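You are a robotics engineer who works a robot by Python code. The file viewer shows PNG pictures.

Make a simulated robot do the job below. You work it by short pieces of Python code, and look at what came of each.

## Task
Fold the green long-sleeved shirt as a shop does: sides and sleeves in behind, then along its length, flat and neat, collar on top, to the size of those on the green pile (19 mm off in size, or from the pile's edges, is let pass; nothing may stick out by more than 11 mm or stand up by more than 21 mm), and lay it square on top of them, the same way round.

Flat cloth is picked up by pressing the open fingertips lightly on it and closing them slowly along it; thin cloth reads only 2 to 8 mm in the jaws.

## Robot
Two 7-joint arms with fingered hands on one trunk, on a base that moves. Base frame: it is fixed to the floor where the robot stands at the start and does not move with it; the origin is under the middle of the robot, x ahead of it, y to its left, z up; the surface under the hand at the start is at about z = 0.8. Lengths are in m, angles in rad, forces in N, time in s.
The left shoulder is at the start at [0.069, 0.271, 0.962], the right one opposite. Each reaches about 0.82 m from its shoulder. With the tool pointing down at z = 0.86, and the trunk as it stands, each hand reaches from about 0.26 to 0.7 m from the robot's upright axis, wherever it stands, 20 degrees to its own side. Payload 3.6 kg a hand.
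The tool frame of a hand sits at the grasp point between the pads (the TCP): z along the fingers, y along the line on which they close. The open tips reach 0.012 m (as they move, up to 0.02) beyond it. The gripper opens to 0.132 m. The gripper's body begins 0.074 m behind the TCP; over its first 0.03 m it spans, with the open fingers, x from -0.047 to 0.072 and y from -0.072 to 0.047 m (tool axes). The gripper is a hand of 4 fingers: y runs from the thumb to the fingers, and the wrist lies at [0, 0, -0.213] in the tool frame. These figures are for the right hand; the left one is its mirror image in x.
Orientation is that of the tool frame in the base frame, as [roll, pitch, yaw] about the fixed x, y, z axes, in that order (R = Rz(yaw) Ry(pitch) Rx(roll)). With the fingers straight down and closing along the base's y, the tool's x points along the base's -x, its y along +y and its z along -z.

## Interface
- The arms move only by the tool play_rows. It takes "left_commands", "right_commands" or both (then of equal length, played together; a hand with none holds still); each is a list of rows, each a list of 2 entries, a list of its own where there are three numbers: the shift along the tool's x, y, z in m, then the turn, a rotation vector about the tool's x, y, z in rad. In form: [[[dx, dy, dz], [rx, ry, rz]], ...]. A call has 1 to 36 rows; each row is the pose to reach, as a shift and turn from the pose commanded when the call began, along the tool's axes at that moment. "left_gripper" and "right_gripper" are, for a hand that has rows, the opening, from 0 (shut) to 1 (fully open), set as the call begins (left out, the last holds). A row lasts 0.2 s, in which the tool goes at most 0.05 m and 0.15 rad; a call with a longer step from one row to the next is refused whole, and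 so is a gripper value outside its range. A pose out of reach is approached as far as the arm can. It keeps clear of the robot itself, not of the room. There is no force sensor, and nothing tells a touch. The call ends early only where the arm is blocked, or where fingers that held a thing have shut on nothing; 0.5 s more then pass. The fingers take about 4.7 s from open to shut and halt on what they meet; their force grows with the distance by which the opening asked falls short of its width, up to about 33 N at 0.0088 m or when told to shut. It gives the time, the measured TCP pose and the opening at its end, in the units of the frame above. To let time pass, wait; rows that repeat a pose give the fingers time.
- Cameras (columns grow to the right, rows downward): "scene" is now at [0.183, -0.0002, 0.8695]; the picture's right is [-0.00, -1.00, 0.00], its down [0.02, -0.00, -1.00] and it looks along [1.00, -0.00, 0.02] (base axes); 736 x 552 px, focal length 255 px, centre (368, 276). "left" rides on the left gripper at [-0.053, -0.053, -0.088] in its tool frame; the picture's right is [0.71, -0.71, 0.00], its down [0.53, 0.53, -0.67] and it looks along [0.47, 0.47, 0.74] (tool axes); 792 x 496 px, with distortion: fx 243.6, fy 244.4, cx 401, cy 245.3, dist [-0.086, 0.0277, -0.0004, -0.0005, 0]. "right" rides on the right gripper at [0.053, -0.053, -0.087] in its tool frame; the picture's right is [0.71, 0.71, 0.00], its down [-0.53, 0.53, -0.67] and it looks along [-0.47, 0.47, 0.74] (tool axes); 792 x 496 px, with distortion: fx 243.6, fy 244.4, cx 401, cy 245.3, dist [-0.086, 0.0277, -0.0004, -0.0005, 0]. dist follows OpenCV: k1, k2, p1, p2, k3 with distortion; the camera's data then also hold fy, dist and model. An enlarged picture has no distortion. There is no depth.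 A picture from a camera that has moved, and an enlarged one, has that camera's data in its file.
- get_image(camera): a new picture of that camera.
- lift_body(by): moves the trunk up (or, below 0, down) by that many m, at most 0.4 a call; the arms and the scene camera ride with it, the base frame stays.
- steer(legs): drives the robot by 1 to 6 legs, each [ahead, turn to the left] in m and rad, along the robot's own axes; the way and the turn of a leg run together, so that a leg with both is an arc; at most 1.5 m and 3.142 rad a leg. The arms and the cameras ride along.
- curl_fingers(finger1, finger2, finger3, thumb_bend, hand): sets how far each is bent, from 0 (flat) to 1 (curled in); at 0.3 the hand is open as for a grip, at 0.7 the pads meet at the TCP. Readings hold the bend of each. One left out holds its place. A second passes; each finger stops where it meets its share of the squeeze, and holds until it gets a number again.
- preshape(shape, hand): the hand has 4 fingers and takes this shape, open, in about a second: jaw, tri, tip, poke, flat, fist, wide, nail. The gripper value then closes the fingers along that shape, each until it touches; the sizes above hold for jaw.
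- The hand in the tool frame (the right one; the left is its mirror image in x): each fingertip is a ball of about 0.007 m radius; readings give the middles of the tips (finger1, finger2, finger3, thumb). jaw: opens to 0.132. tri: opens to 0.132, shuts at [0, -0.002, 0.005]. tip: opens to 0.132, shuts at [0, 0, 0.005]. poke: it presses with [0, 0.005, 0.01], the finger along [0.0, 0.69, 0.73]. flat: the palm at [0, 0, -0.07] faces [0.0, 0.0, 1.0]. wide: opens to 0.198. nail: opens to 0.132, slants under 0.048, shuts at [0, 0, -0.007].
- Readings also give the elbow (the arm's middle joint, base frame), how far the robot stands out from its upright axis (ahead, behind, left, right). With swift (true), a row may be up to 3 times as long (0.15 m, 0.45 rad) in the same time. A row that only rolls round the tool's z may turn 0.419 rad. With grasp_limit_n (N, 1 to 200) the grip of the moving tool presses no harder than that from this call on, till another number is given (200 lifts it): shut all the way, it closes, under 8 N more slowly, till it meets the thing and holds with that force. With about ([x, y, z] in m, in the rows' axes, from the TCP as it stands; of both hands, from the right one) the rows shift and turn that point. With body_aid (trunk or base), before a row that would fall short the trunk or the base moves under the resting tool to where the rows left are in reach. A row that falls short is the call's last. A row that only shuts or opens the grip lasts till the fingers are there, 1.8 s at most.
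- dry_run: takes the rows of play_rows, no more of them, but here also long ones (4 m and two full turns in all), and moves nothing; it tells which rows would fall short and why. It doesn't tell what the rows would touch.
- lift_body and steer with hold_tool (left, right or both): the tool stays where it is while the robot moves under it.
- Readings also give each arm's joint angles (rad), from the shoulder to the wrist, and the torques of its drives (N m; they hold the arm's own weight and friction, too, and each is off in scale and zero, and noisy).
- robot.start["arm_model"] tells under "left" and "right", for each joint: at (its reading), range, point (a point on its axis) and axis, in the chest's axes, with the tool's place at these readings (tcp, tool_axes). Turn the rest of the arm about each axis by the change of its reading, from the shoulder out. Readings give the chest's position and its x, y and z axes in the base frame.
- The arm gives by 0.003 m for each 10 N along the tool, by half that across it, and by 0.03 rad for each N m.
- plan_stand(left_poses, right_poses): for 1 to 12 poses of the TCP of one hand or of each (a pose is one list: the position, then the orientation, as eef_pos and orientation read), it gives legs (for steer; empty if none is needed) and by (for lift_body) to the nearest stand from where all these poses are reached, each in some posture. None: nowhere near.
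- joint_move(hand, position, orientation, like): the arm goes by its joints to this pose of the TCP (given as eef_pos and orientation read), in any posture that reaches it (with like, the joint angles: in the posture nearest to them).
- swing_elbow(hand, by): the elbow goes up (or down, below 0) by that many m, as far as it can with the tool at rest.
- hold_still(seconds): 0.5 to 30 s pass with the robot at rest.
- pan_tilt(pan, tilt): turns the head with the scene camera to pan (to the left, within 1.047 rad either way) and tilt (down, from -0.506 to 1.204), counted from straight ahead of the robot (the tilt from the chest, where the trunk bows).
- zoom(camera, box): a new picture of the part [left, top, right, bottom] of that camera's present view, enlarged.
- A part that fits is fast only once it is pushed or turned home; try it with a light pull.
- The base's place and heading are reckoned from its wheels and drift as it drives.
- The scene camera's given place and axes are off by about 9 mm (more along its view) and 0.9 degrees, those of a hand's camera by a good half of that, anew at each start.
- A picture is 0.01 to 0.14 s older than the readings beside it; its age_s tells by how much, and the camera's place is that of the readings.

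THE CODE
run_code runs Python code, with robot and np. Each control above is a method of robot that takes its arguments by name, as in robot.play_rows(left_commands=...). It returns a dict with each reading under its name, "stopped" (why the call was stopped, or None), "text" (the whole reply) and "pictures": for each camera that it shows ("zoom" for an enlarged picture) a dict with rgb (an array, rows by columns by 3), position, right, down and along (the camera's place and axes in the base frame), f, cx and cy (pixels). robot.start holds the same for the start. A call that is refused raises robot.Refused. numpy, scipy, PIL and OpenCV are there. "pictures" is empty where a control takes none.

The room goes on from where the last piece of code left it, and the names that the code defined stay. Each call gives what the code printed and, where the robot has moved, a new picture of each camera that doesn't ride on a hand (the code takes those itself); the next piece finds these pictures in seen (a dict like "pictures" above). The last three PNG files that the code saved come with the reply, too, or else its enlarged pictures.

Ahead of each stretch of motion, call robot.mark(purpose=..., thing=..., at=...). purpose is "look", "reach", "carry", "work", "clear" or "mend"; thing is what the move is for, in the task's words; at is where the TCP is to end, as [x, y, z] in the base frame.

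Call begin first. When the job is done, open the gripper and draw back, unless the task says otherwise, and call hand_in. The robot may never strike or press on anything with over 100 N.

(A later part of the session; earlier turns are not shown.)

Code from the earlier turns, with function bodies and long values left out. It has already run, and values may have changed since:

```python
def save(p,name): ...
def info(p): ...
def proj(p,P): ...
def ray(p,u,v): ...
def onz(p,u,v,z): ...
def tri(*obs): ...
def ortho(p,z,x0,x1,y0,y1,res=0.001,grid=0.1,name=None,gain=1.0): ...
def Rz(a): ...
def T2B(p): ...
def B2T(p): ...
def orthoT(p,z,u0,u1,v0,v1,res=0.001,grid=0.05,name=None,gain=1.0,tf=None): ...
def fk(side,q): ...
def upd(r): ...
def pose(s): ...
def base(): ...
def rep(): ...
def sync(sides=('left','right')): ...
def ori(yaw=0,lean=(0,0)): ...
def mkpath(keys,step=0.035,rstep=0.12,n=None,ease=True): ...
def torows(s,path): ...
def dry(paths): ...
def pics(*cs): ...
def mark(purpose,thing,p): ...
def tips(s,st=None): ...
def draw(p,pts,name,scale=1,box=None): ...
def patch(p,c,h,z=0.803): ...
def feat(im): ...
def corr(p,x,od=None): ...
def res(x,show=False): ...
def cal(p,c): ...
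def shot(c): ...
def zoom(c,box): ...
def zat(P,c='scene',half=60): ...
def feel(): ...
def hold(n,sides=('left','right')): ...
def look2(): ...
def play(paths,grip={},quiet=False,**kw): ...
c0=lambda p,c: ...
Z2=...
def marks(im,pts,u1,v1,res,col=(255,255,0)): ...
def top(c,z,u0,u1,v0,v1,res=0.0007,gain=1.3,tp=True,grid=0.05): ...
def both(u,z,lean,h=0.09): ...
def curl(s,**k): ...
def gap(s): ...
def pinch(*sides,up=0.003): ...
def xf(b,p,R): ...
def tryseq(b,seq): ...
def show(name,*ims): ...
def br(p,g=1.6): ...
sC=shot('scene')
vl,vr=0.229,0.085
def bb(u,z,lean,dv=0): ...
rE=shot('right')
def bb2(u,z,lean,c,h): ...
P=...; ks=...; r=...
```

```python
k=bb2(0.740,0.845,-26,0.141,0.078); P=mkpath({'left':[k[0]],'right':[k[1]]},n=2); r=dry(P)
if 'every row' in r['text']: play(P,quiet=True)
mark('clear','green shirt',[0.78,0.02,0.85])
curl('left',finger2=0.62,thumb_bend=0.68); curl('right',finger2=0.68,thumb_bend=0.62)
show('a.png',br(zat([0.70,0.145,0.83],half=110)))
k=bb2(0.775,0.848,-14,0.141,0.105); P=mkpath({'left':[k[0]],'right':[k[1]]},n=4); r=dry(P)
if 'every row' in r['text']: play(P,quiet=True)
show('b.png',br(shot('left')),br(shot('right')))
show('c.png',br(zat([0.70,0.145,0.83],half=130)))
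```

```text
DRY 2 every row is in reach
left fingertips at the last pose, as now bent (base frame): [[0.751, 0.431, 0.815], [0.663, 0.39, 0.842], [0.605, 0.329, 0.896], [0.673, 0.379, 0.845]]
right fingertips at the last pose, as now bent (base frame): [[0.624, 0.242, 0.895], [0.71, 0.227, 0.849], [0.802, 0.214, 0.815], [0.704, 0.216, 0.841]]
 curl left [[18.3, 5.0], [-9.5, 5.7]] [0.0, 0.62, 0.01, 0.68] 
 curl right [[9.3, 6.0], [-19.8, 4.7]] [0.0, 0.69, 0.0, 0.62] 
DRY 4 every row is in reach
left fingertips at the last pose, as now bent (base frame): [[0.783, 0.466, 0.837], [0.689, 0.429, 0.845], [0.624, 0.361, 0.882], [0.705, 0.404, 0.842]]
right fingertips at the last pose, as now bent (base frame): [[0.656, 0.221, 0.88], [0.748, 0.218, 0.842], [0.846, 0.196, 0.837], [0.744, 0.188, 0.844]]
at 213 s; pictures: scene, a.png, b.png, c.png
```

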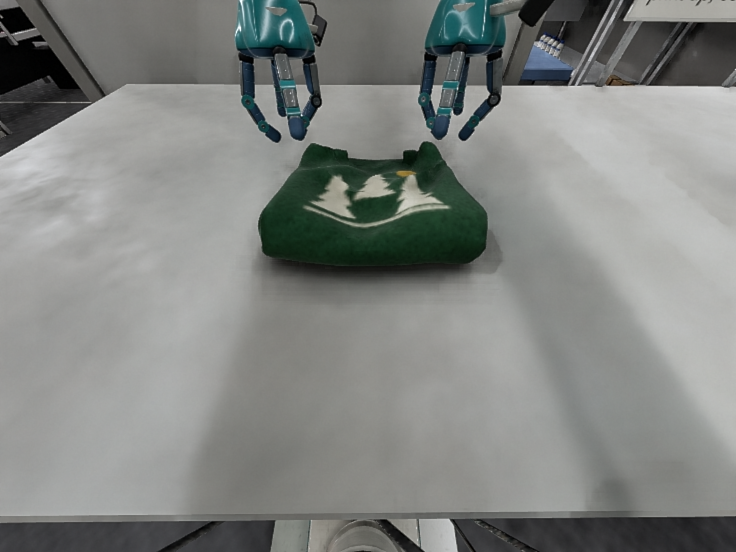

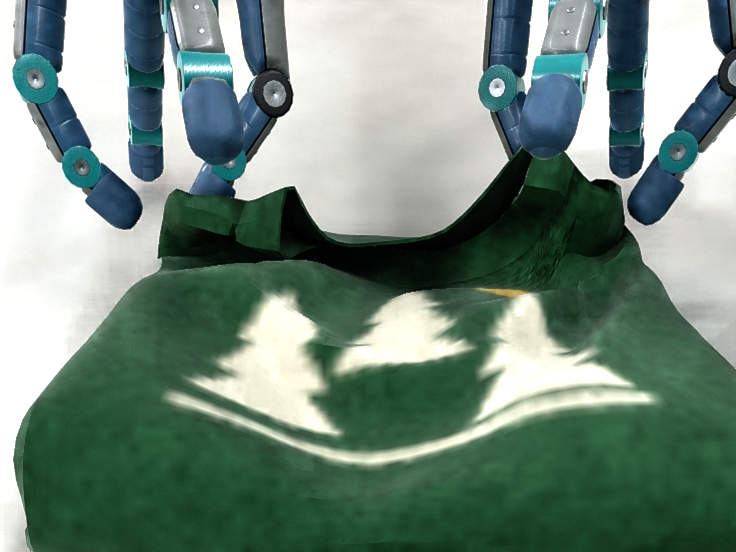

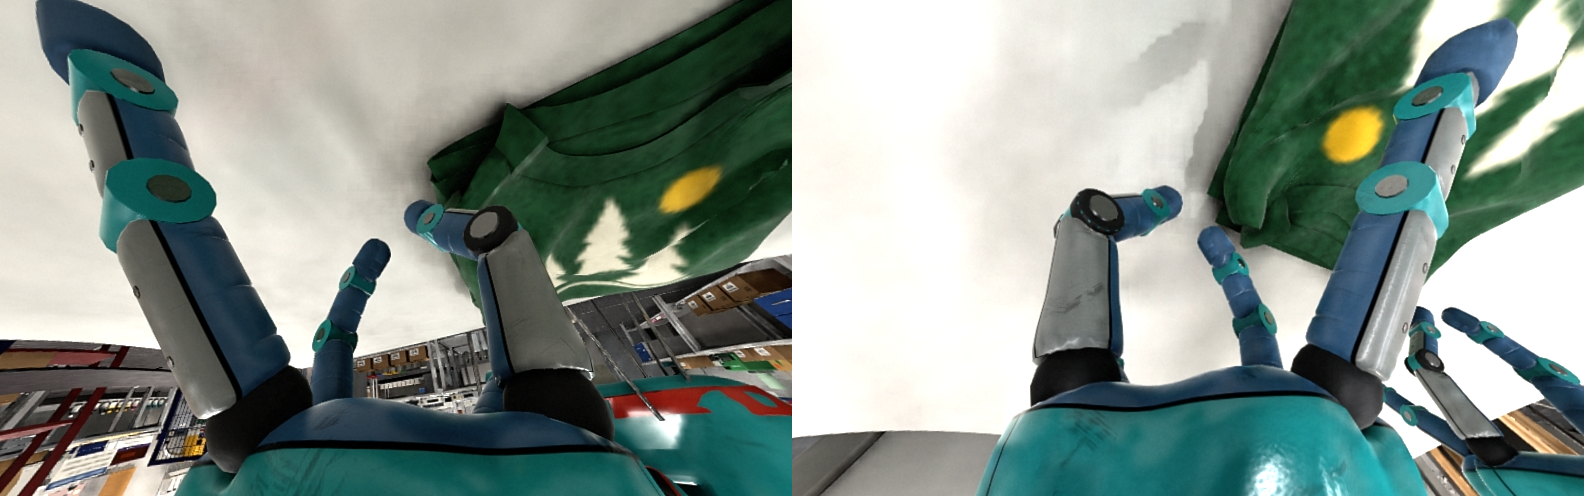

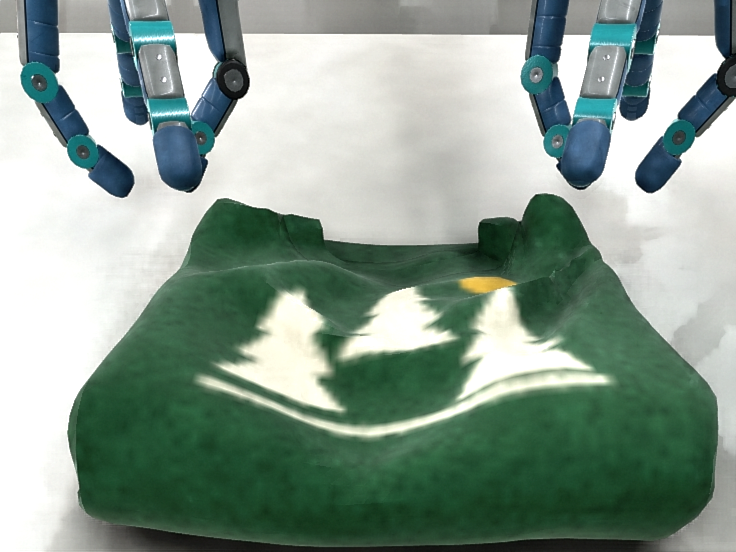

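```python
zF=zat([0.70,0.145,0.83],half=130); rF=shot('right'); lF=shot('left')
mark('reach','folded green shirt',[0.58,0.07,0.90])
P=mkpath({'left':[([0.75,0.25,0.91],ori(15,(-8,0))),([0.62,0.26,0.97],ori(30))],'right':[([0.75,0.03,0.91],ori(-10,(-8,0))),([0.60,0.02,0.97],ori(30))]},step=0.035)
r=dry(P)
if 'every row' in r['text']: play(P)
rG=shot('right'); lG=shot('left'); sG=shot('scene')
show('a.png',br(lG),br(rG))
show('b.png',top(zF,0.835,0.5,0.82,0.0,0.30,0.0006,gain=1.6,tp=False),top(rG,0.835,0.5,0.82,0.0,0.30,0.0006,gain=1.6),top(lG,0.835,0.5,0.82,0.0,0.30,0.0006,gain=1.6))
```

```text
DRY 10 every row is in reach
left fingertips at the last pose, as now bent (base frame): [[0.618, 0.459, 0.982], [0.533, 0.406, 0.965], [0.475, 0.326, 0.982], [0.553, 0.385, 0.965]]
right fingertips at the last pose, as now bent (base frame): [[0.509, 0.087, 0.98], [0.574, 0.161, 0.964], [0.653, 0.221, 0.981], [0.594, 0.139, 0.964]]
t 215.3 stopped None base [0.2475 0.1358 0.0184] chest z 1.1473
  left [0.62   0.2598 0.9699] z [-0.  0. -1.] y [-0.5   0.87  0.  ] w 0.0851 q [1.588, 0.831, -1.344, 2.03, -1.464, 1.475, 0.45]
  right [0.6002 0.019  0.9693] z [-0.  0. -1.] y [-0.5   0.86  0.  ] w 0.0865 q [1.377, 0.801, -1.101, 2.128, 1.588, -1.677, -0.489]
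at 215 s; pictures: scene, a.png, b.png
```

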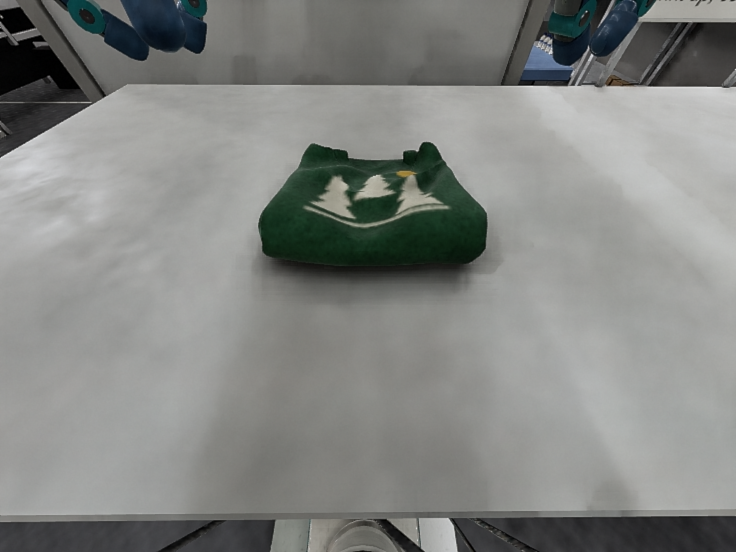

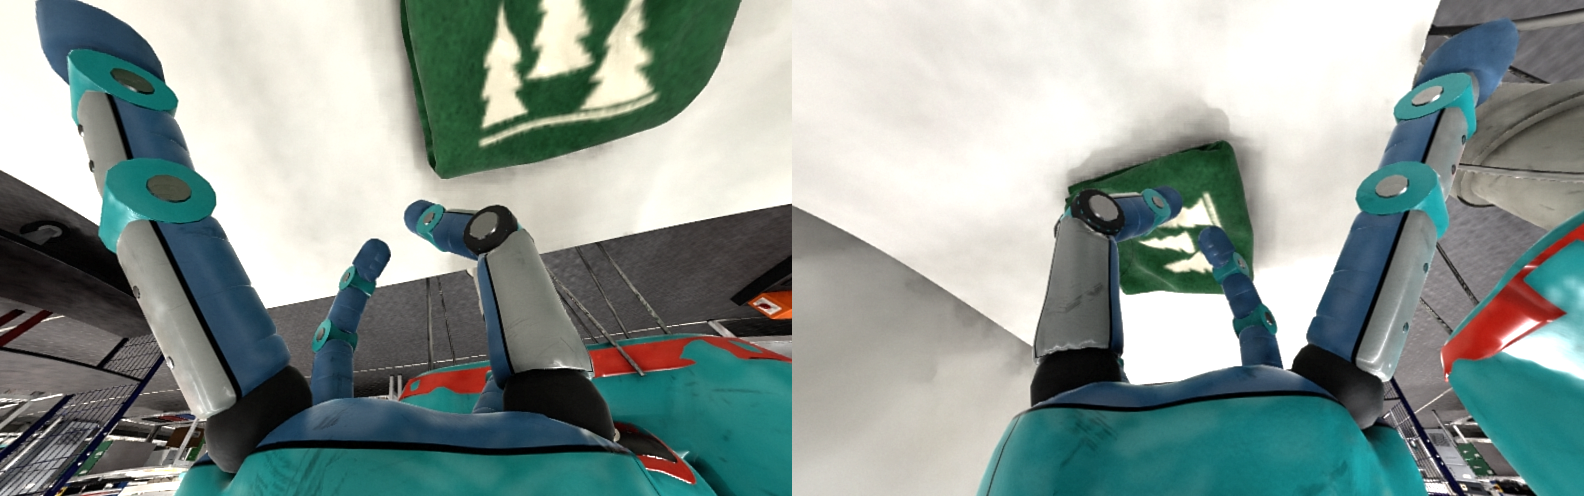

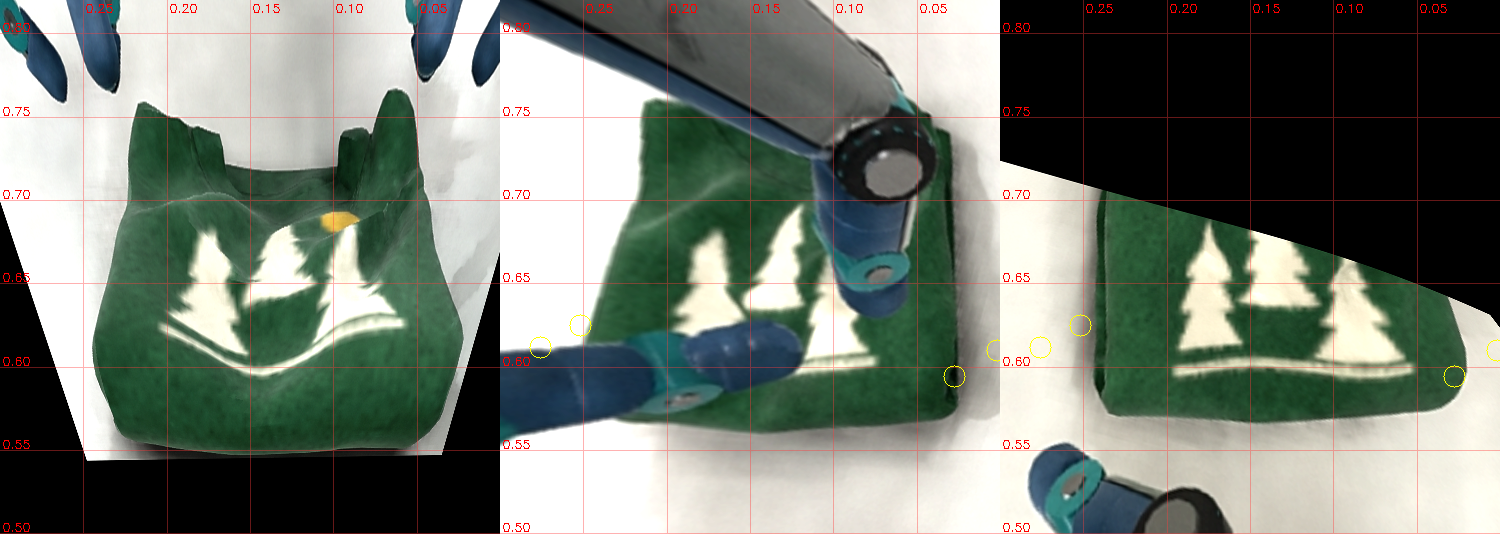

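```python
show('a.png',*[orthoT(p,0.868,0.42,0.70,-0.62,-0.33,0.0005,gain=1.5,grid=0.02) for p in (Z2,)], orthoT(sC,0.868,0.42,0.70,-0.62,-0.33,0.0005,gain=1.5,grid=0.02))
zr_=zoom('right',[260,120,480,310]); zl_=zoom('left',[390,0,750,200])
show('b.png',orthoT(zr_,0.825,0.53,0.81,0.0,0.28,0.0005,gain=1.5,grid=0.02),orthoT(zl_,0.825,0.53,0.81,0.0,0.28,0.0005,gain=1.5,grid=0.02),orthoT(rF,0.825,0.53,0.81,0.0,0.28,0.0005,gain=1.5,grid=0.02))
print(B2T(rG['position']),B2T(lG['position']),B2T(rF['position']),B2T(sG['position']),B2T(sC['position']),B2T(Z2['position']))
for nm,ob in dict(barL=[(zF,197,379),(lG,480,143)],barR=[(zF,610,380),(lG,655,96),(rG,413,192)],barM=[(zF,365,431),(lG,555,118)],treeL=[(zF,295,290),(lG,501,5),(rG,374,266)],sun=[(zF,488,285),(rF,562,135),(lF,690,190)]).items():
    X,e=tri(*ob); print(nm,B2T(X),e)
```

```text
[ 0.5849 -0.0528  1.0606] [0.6887 0.2428 1.0534] [0.7347 0.0018 0.9525] [0.4131 0.1372 0.997 ] [0.4121 0.0644 0.9963] [ 0.346  -0.1483  1.5242]
barL [0.6039 0.1984 0.8502] [0.0004, 0.0004]
barR [0.6044 0.0656 0.85  ] [0.0011, 0.0016, 0.002]
barM [0.6019 0.1382 0.835 ] [0.0066, 0.0066]
treeL [0.684  0.1744 0.8317] [0.0016, 0.0024, 0.0035]
sun [0.7013 0.0935 0.828 ] [0.0015, 0.0009, 0.0015]
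at 215 s; pictures: a.png, b.png
```

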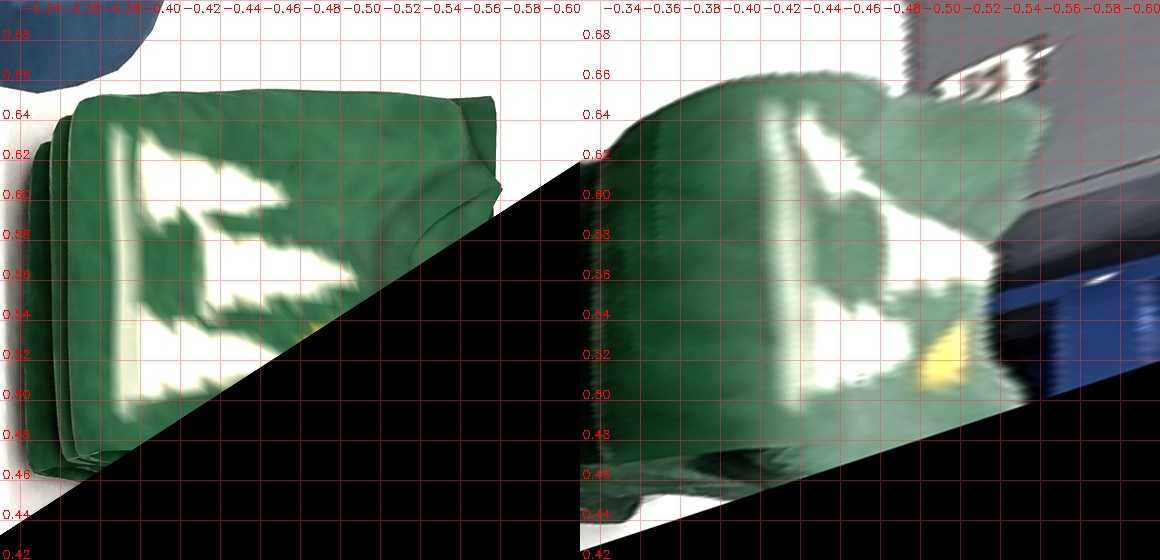

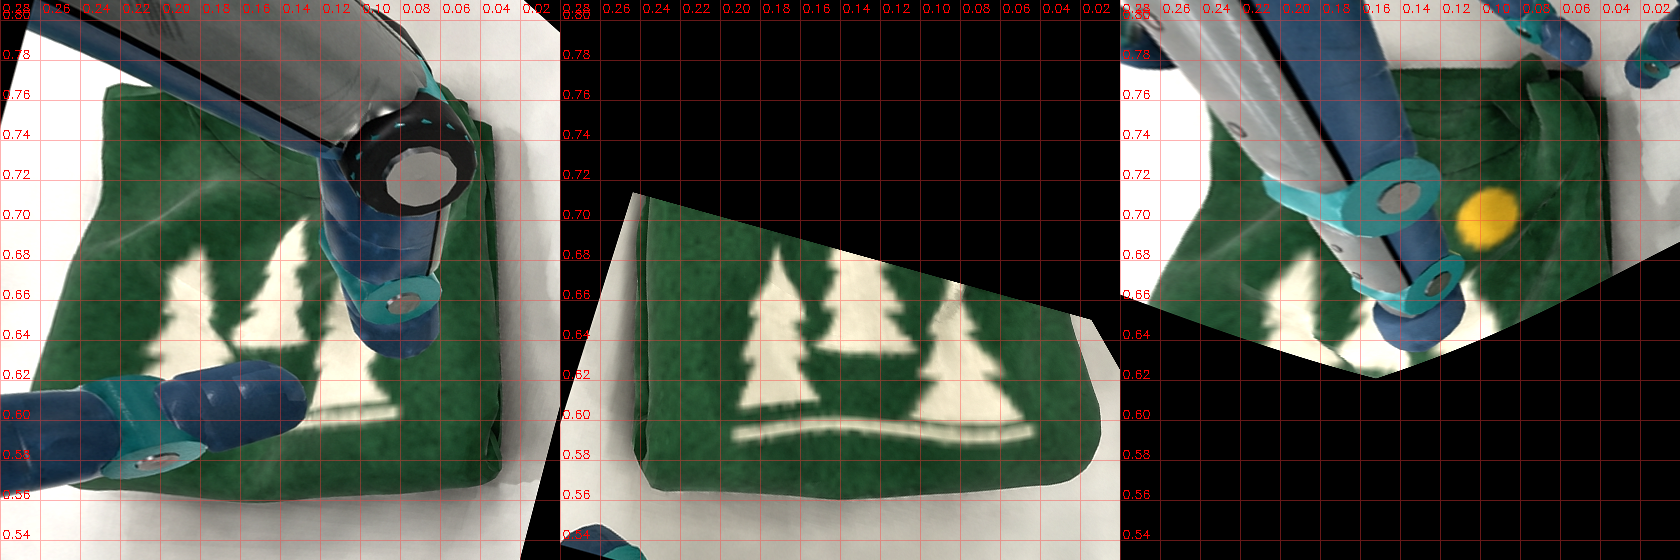

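```python
mark('work','fold of the green shirt',[0.595,0.062,0.825])
P=mkpath({'left':[([0.596,0.216,0.885],ori(35))],'right':[([0.596,0.060,0.885],ori(-35))]},step=0.035,rstep=0.14)
r=dry(P); play(P,quiet=True)
for s in('left','right'): curl(s,finger2=0.63,thumb_bend=0.63)
def press(z,n):
    play(mkpath({'left':[([0.596,0.216,z],ori(35))],'right':[([0.596,0.060,z],ori(-35))]},n=n),quiet=True); feel()
press(0.832,4); press(0.824,2)
show('a.png',br(zat([0.62,0.14,0.83],half=150)))
```

```text
DRY 10 every row is in reach
left fingertips at the last pose, as now bent (base frame): [[0.599, 0.417, 0.897], [0.519, 0.357, 0.88], [0.467, 0.271, 0.897], [0.54, 0.337, 0.88]]
right fingertips at the last pose, as now bent (base frame): [[0.477, 0.228, 0.895], [0.572, 0.201, 0.879], [0.66, 0.154, 0.896], [0.56, 0.173, 0.879]]
 curl left [[18.5, 5.5], [-18.5, 4.9]] [0.0, 0.63, 0.01, 0.63] 
 curl right [[18.0, 4.9], [-17.7, 5.9]] [0.0, 0.63, 0.0, 0.63] 
  left cmd [0.596 0.216 0.832] err [0.2 0.1 0.6] tips [[18.5, 5.5], [-17.4, 5.1]] w 0.0861 tq [11.55, 3.04, 4.87, 0.4]
  right cmd [0.596 0.06  0.832] err [ 0.4 -0.1  0.5] tips [[17.2, 4.9], [-17.7, 5.9]] w 0.0861 tq [14.7, 2.43, 3.56, 0.55]
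  left cmd [0.596 0.216 0.824] err [ 0.1 -0.9  3.2] tips [[18.5, 5.5], [-17.3, 3.5]] w 0.0861 tq [9.83, 2.48, 3.04, 0.84]
  right cmd [0.596 0.06  0.824] err [0.1 0.2 2. ] tips [[16.9, 3.9], [-17.7, 5.9]] w 0.0861 tq [12.99, 1.96, 2.52, 0.37]
at 221 s; pictures: scene, a.png
```

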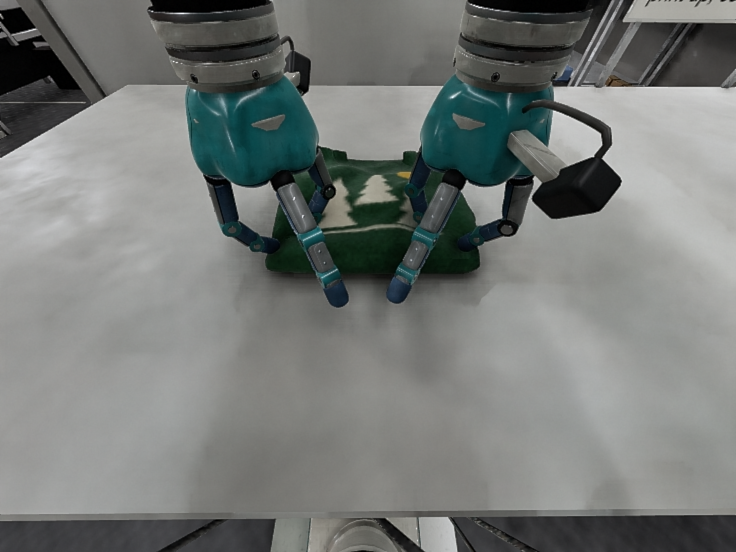

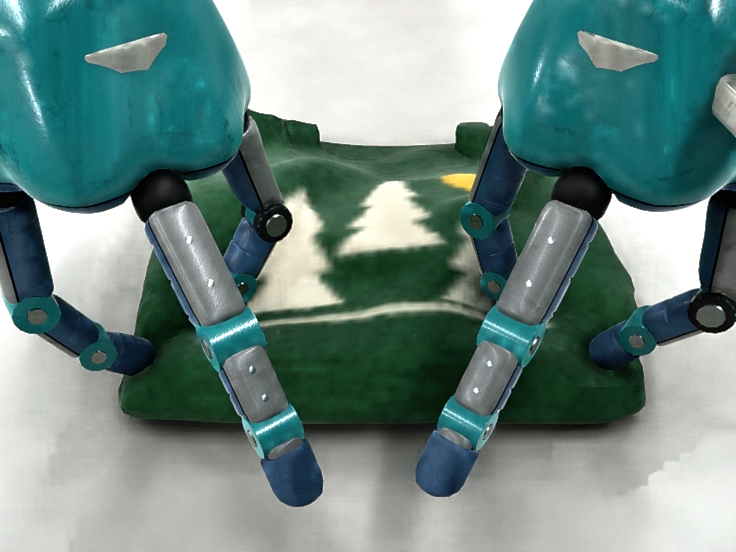

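```python
play(mkpath({'left':[([0.585,0.225,0.90],ori(35))],'right':[([0.585,0.052,0.90],ori(-35))]},n=4),quiet=True)
zH=zat([0.64,0.14,0.83],half=150); lH=shot('left'); rH=shot('right')
show('a.png',br(zH)); show('c.png',br(lH),br(rH))
show('b.png',*[orthoT(p,0.835,0.53,0.81,0.0,0.28,0.0005,gain=1.5,grid=0.02) for p in (zH,lH,rH)])
```

```text
at 223 s; pictures: scene, a.png, c.png, b.png
```

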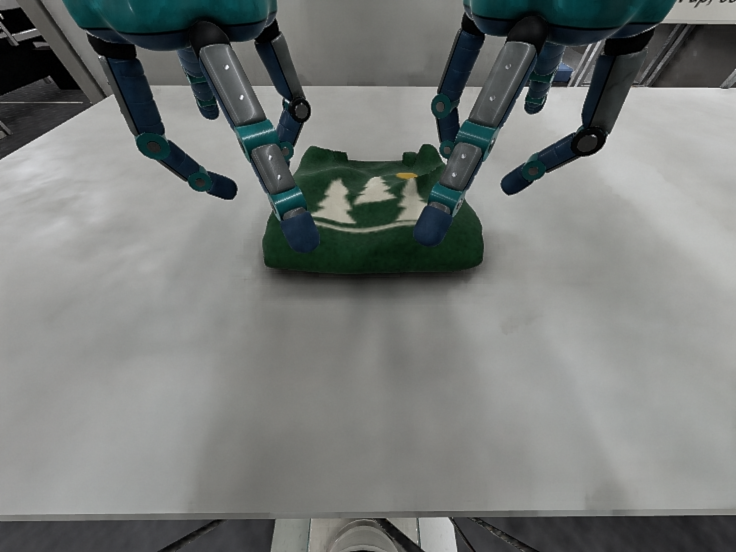

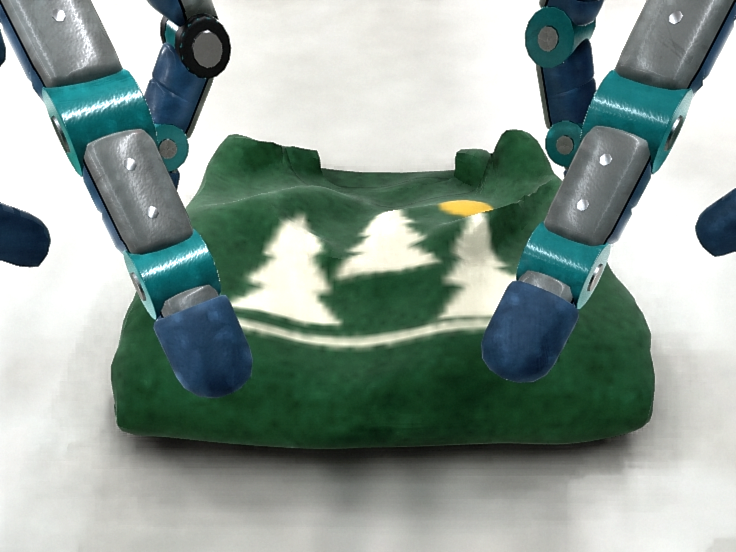

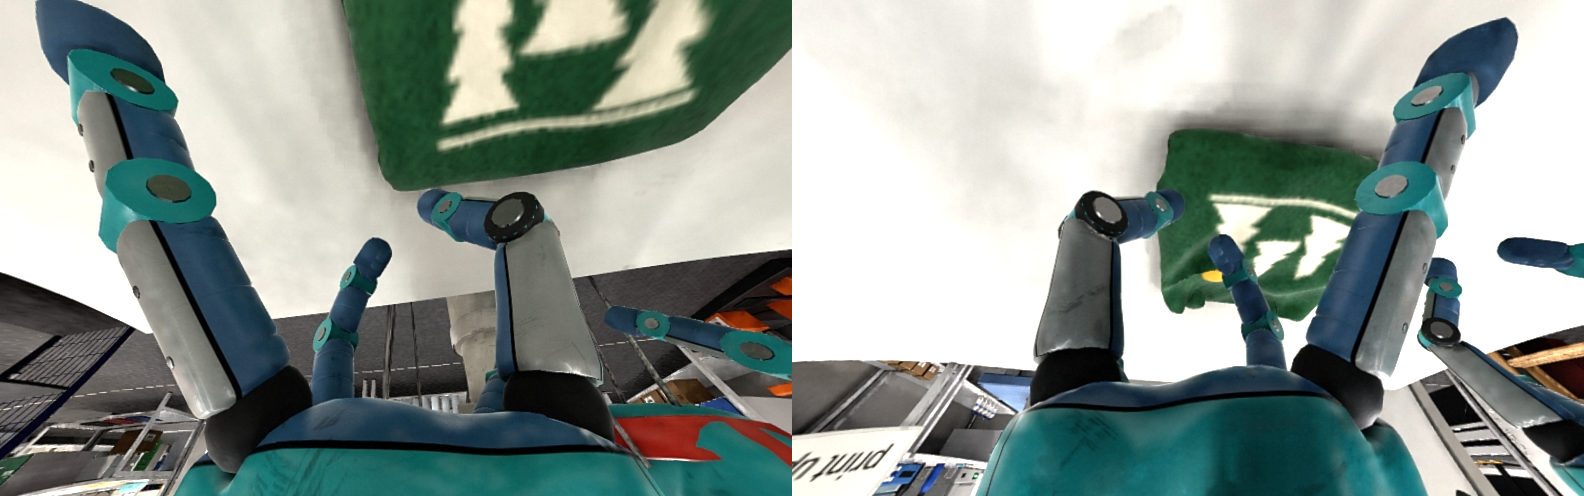

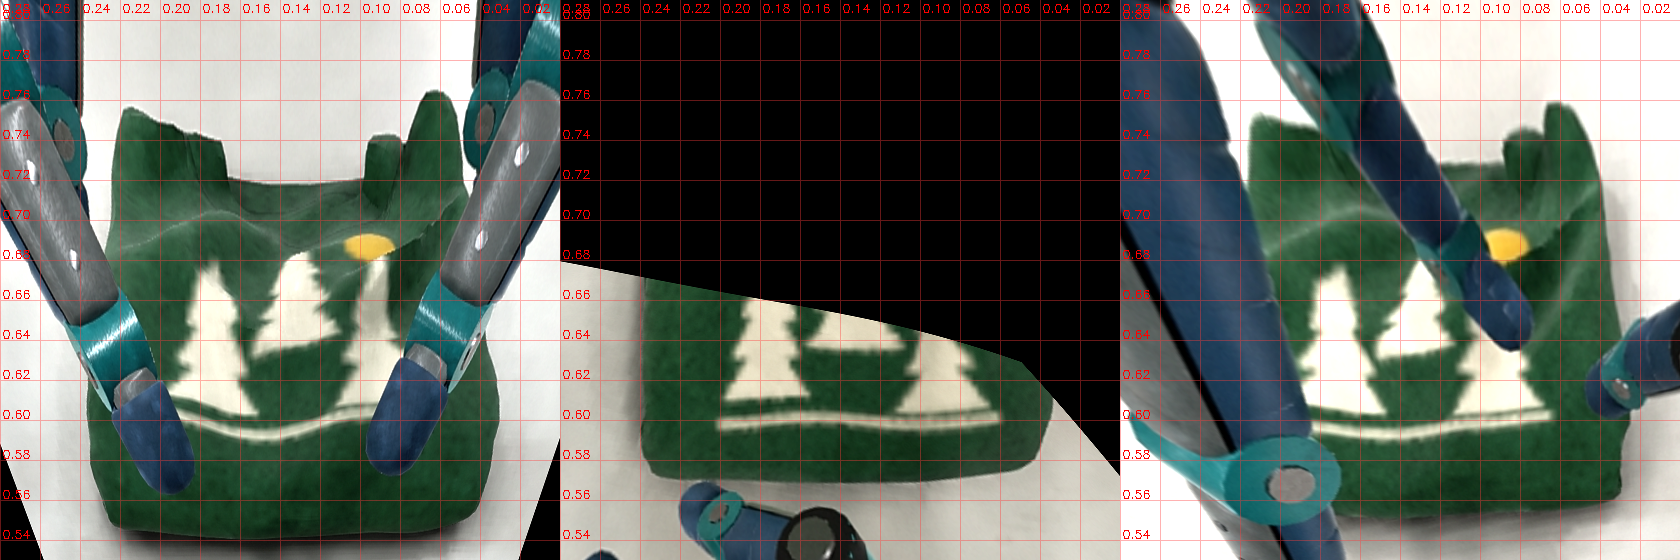

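```python
mark('reach','folded green shirt',[0.571,0.046,0.824])
r=upd(robot.steer(legs=[[-0.09,0.0]],hold_tool='both')); sync(); rep()
curl('left',finger2=0.56,thumb_bend=0.56); curl('right',finger2=0.56,thumb_bend=0.56)
oL,oR=ori(45,(25,-8)),ori(-45,(25,8))
P=mkpath({'left':[([0.552,0.231,0.872],oL)],'right':[([0.552,0.040,0.872],oR)]},step=0.03,rstep=0.13)
Q={'left':P['left']+[(np.array([0.571,0.223,0.826]),oL)],'right':P['right']+[(np.array([0.571,0.046,0.824]),oR)]}
r=dry(Q)
if 'every row' in r['text']: play(P)
show('b.png',*[top(p,0.82,0.50,0.70,0.0,0.28,0.0005,gain=1.5,grid=0.02) for p in ('scene','left','right')])
show('c.png',br(shot('left')),br(shot('right')))
```

```text
t 224.9 stopped None base [0.1612 0.1396 0.0174] chest z 1.1488
  left [0.5851 0.2251 0.8995] z [-0. -0. -1.] y [-0.57  0.82 -0.  ] w 0.0865 q [1.504, 0.639, -1.436, 1.728, -1.583, 1.388, 0.401]
  right [0.5857 0.0521 0.8995] z [ 0.  0. -1.] y [0.57 0.82 0.  ] w 0.0861 q [1.306, 0.621, -1.19, 1.761, 1.4, -1.6, 0.424]
 curl left [[29.4, 5.3], [-30.0, 5.2]] [0.0, 0.56, 0.01, 0.56] 
 curl right [[29.0, 5.1], [-30.7, 4.7]] [0.0, 0.56, 0.0, 0.56] 
DRY 7 every row is in reach
left fingertips at the last pose, as now bent (base frame): [[0.549, 0.429, 0.856], [0.487, 0.361, 0.81], [0.454, 0.262, 0.817], [0.532, 0.329, 0.833]]
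right fingertips at the last pose, as now bent (base frame): [[0.463, 0.224, 0.814], [0.562, 0.197, 0.831], [0.622, 0.115, 0.855], [0.535, 0.149, 0.807]]
t 228.3 stopped None base [0.1613 0.1396 0.0174] chest z 1.1491
  left [0.5529 0.2312 0.8721] z [ 0.42 -0.13 -0.9 ] y [-0.62  0.68 -0.39] w 0.0891 q [1.374, 0.747, -1.529, 2.208, -2.295, 1.312, 1.073]
  right [0.5517 0.0401 0.872 ] z [ 0.42  0.14 -0.9 ] y [0.62 0.68 0.39] w 0.0891 q [1.119, 0.749, -1.281, 2.244, 0.778, -1.506, 0.934]
at 228 s; pictures: scene, b.png, c.png
```

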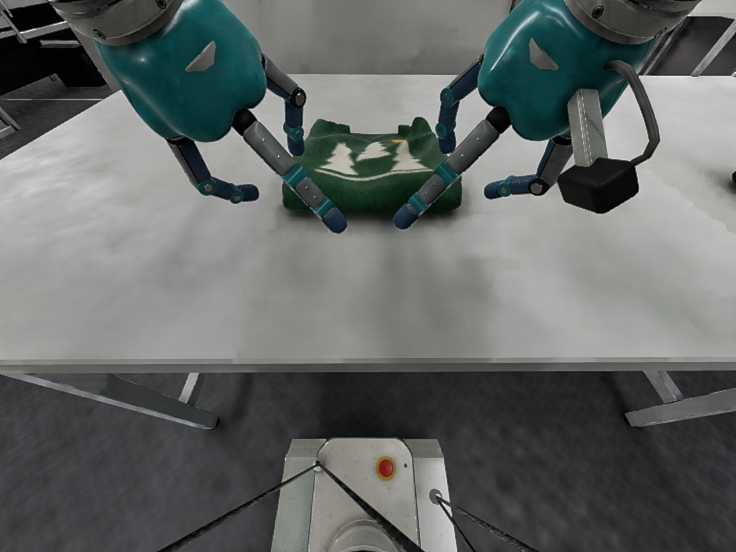

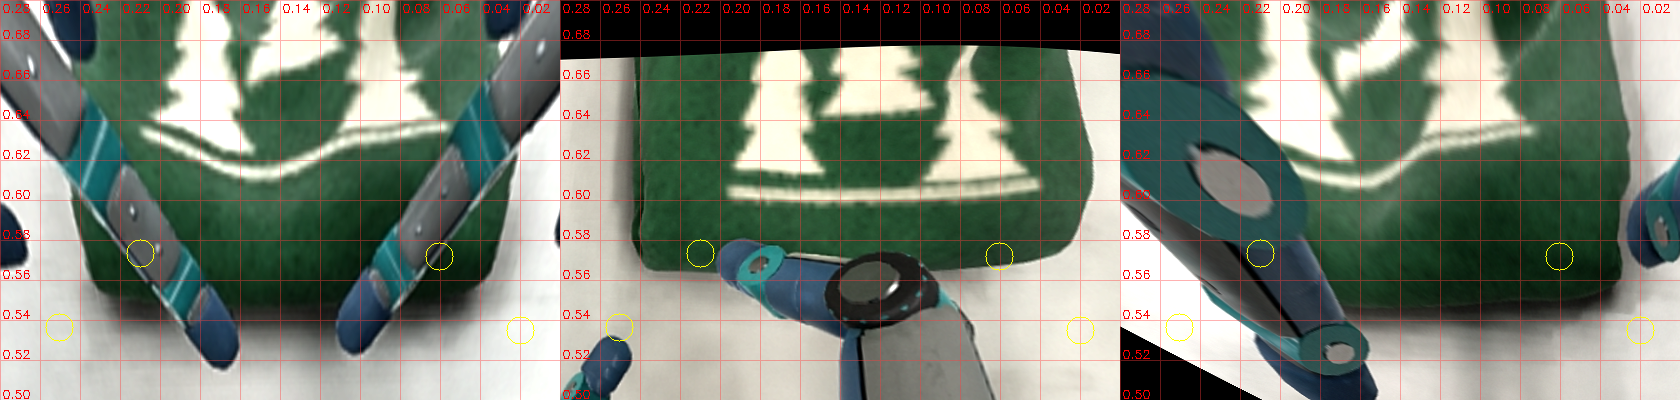

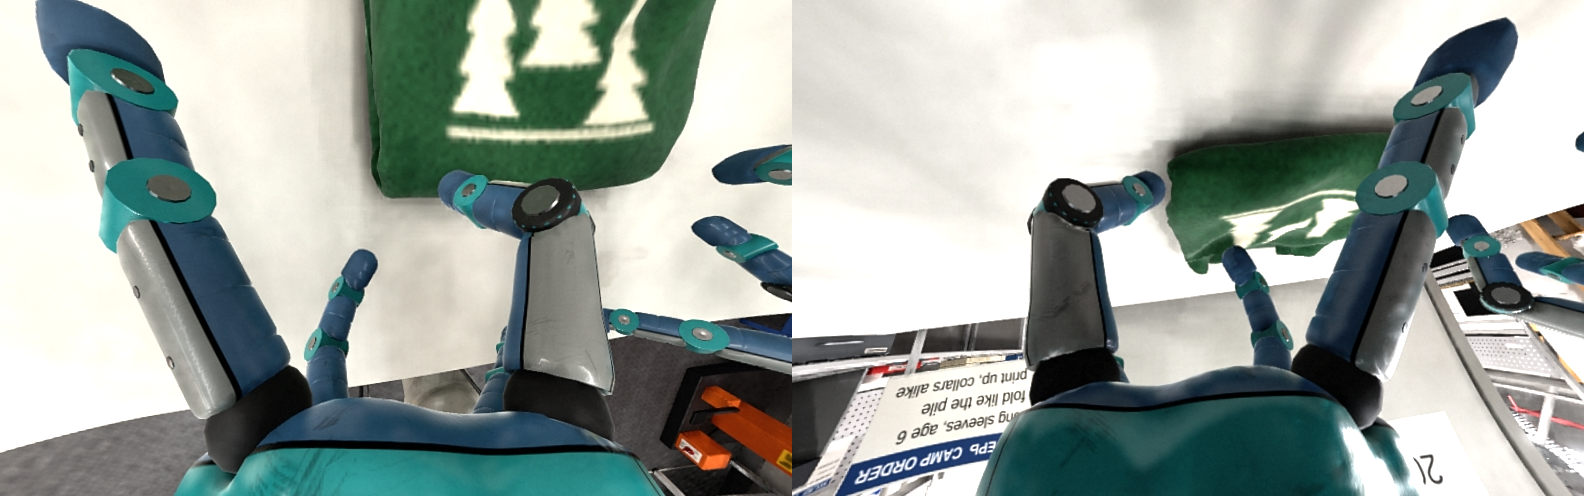

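```python
P=mkpath({'left':[([0.574,0.226,0.827],oL)],'right':[([0.572,0.045,0.8245],oR)]},n=4); play(P,quiet=True); feel()
show('a.png',br(zat([0.58,0.135,0.83],half=150)))
for s in('left','right'): curl(s,finger2=0.8,thumb_bend=0.8)
print(gap('left'),gap('right')); feel()
show('b.png',br(zat([0.58,0.135,0.83],half=150)))
show('c.png',br(shot('left')),br(shot('right')))
```

```text
left cmd [0.574 0.226 0.827] err [ 0.3  0.5 -0.1] tips [[29.4, 4.7], [-30.0, 5.2]] w 0.0891 tq [11.92, 4.15, 5.49, 0.92]
  right cmd [0.572  0.045  0.8245] err [0.  0.4 0.3] tips [[29.0, 5.1], [-30.7, 4.7]] w 0.0891 tq [14.65, 3.59, 4.08, 1.12]
 curl left [[10.5, 2.7], [-1.3, 2.0]] [0.0, 0.69, 0.01, 0.72] 
 curl right [[14.0, 4.3], [-2.2, 1.0]] [0.0, 0.67, 0.0, 0.7] 
0.012060265337047939 0.016532694880145825
  left cmd [0.574 0.226 0.827] err [0.3 0.3 0.2] tips [[10.5, 2.7], [-1.5, 1.9]] w 0.0842 tq [11.83, 3.73, 5.32, 0.92]
  right cmd [0.572  0.045  0.8245] err [0.3 0.4 0.6] tips [[14.0, 4.3], [-2.2, 1.0]] w 0.0842 tq [14.46, 3.41, 3.78, 0.96]
at 232 s; pictures: scene, a.png, b.png, c.png
```

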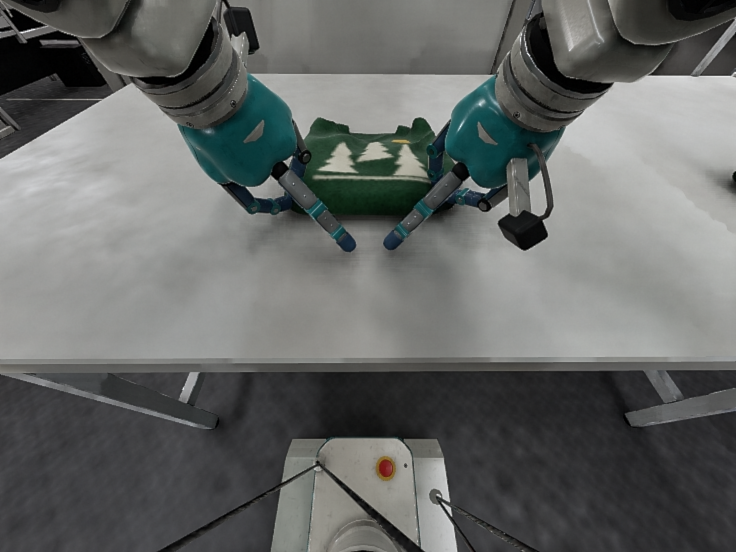

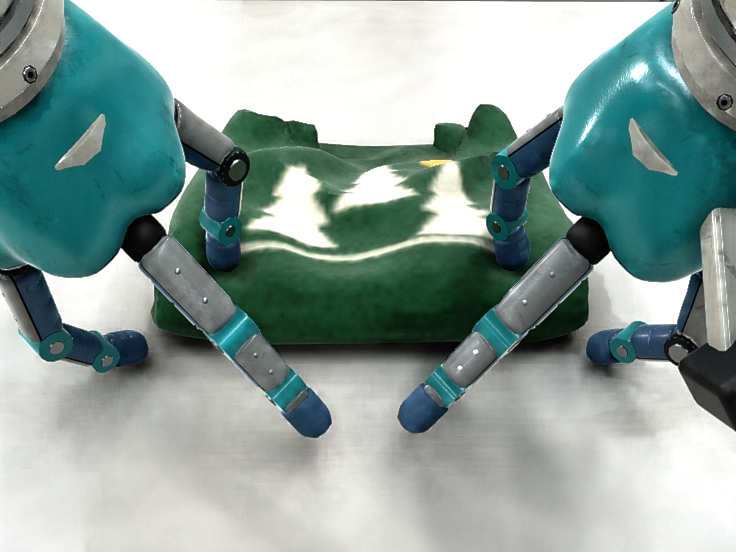

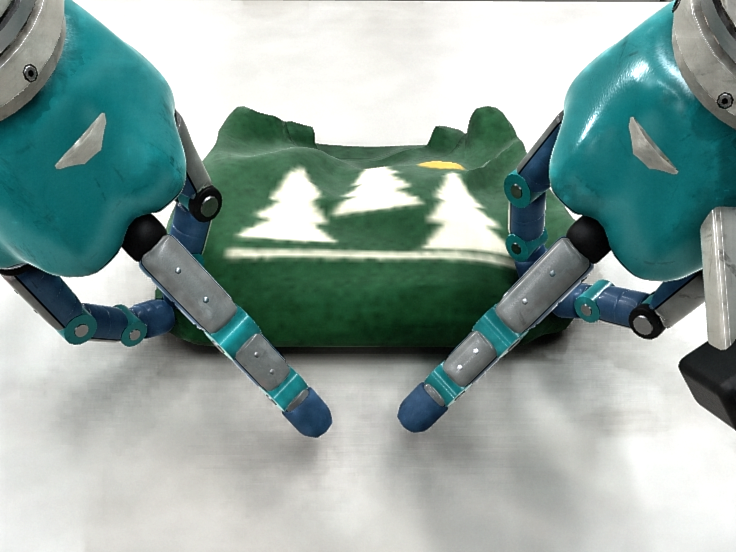

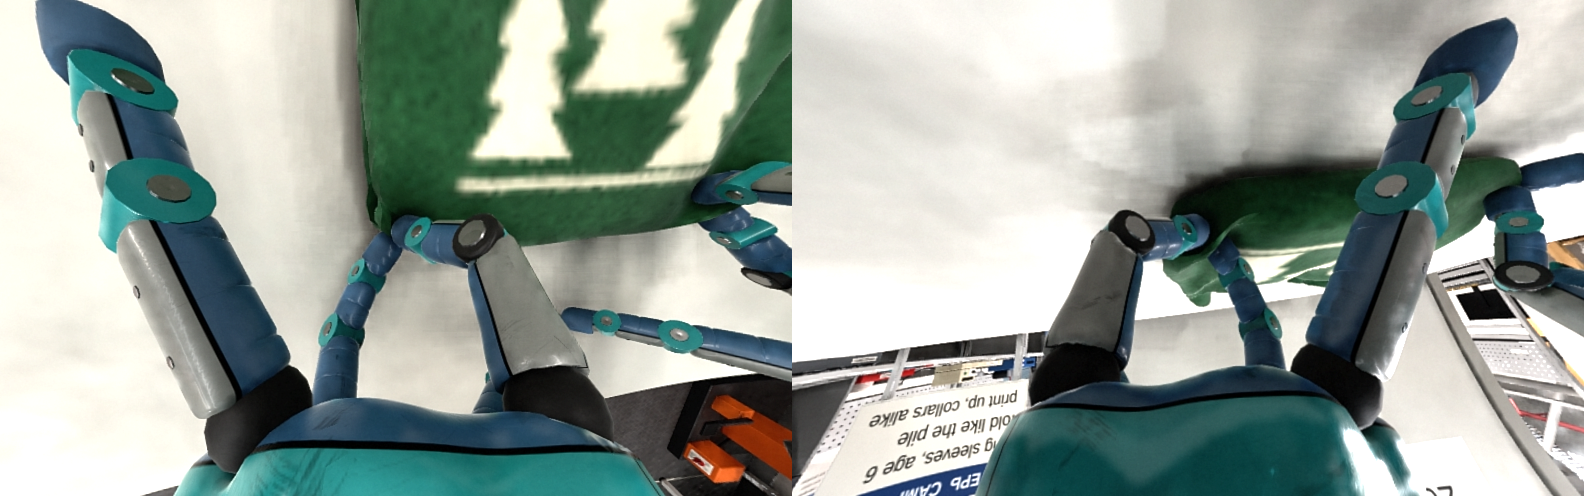

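```python
mark('carry','folded green shirt',[0.469,-0.377,0.90])
P=mkpath({'left':[([0.580,0.225,0.868],ori(45,(20,-8)))],'right':[([0.578,0.046,0.866],ori(-45,(20,8)))]},n=4); play(P,quiet=True)
print(gap('left'),gap('right'))
show('b.png',br(zat([0.58,0.135,0.85],half=150),1.9))
show('c.png',br(zat(pose('left')[0],'left',half=130),1.9),br(zat(pose('right')[0],'right',half=130),1.9))
```

```text
0.012060265337047939 0.016532694880145825
at 234 s; pictures: scene, b.png, c.png
```

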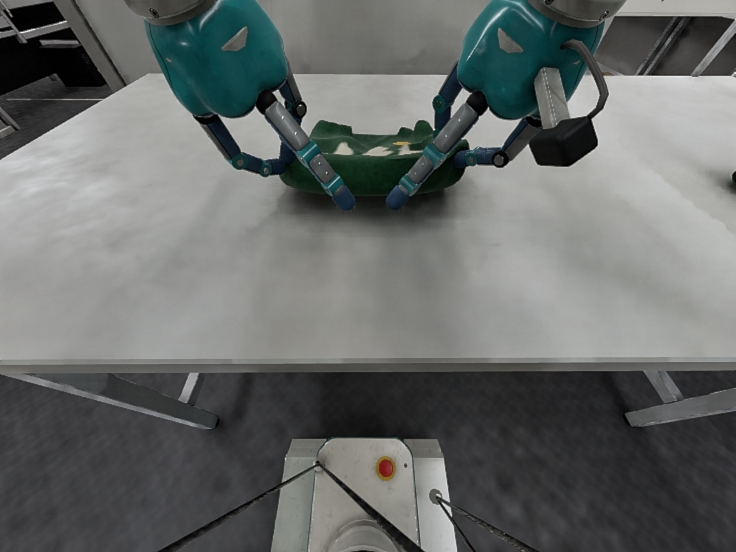

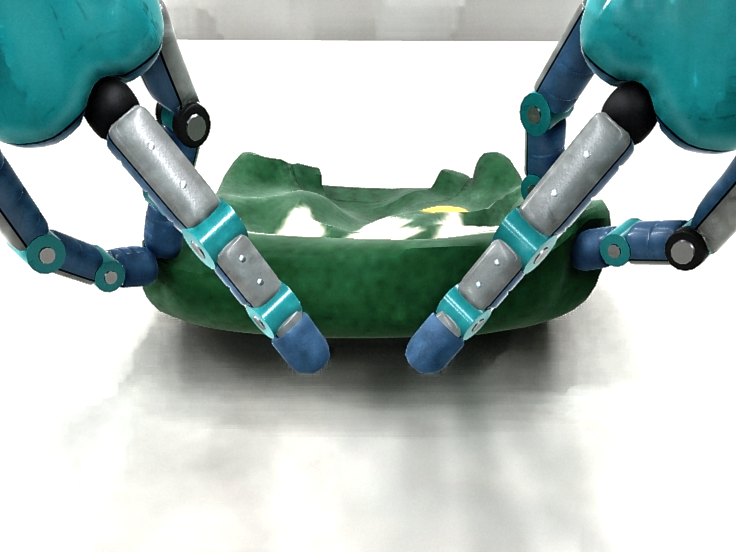

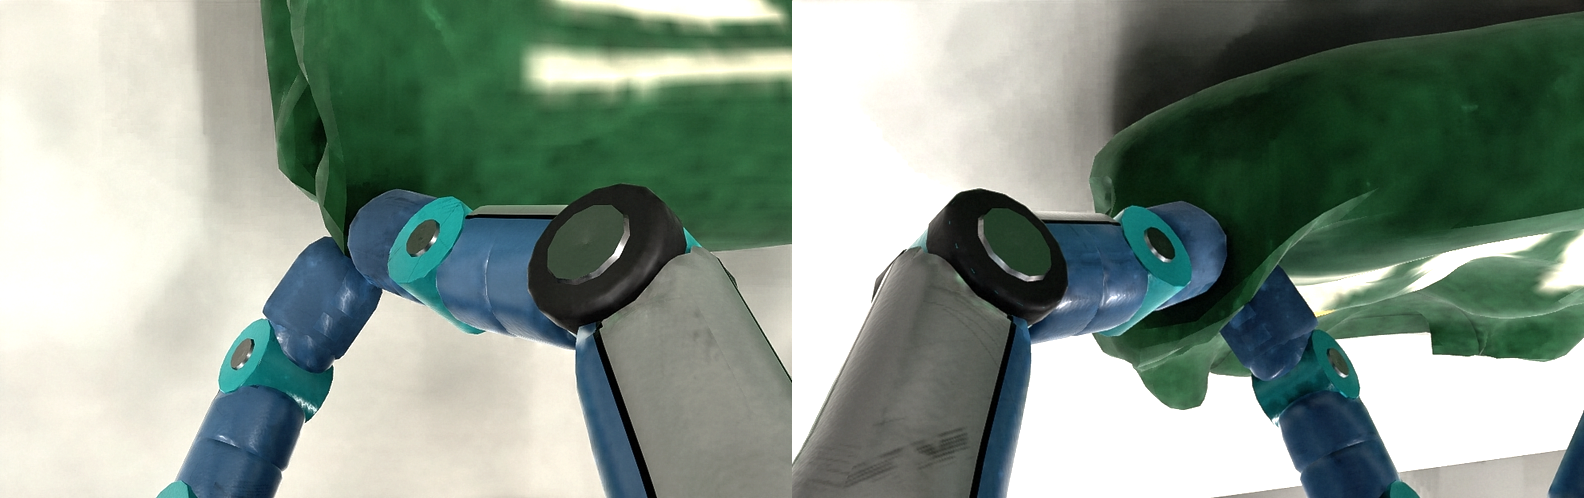

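```python
P=mkpath({'left':[([0.592,0.225,0.93],ori(45,(14,-8))),([0.605,0.225,1.0],ori(45,(10,-8)))],'right':[([0.590,0.046,0.928],ori(-45,(14,8))),([0.603,0.046,0.998],ori(-45,(10,8)))]},step=0.022)
r=dry(P); play(P,quiet=True)
print(gap('left'),gap('right'))
show('b.png',br(zat([0.62,0.135,0.90],half=170),1.9))
show('c.png',br(zat(pose('left')[0],'left',half=130),1.9),br(zat(pose('right')[0],'right',half=130),1.9))
show('a.png',br(shot('left')),br(shot('right')))
```

```text
DRY 8 every row is in reach
left fingertips at the last pose, as now bent (base frame): [[0.589, 0.439, 1.014], [0.531, 0.36, 0.995], [0.485, 0.273, 1.009], [0.542, 0.353, 0.998]]
right fingertips at the last pose, as now bent (base frame): [[0.493, 0.23, 1.006], [0.585, 0.192, 0.997], [0.66, 0.124, 1.012], [0.577, 0.178, 0.996]]
0.012060265337047939 0.01448516482474397
at 239 s; pictures: scene, b.png, c.png, a.png
```

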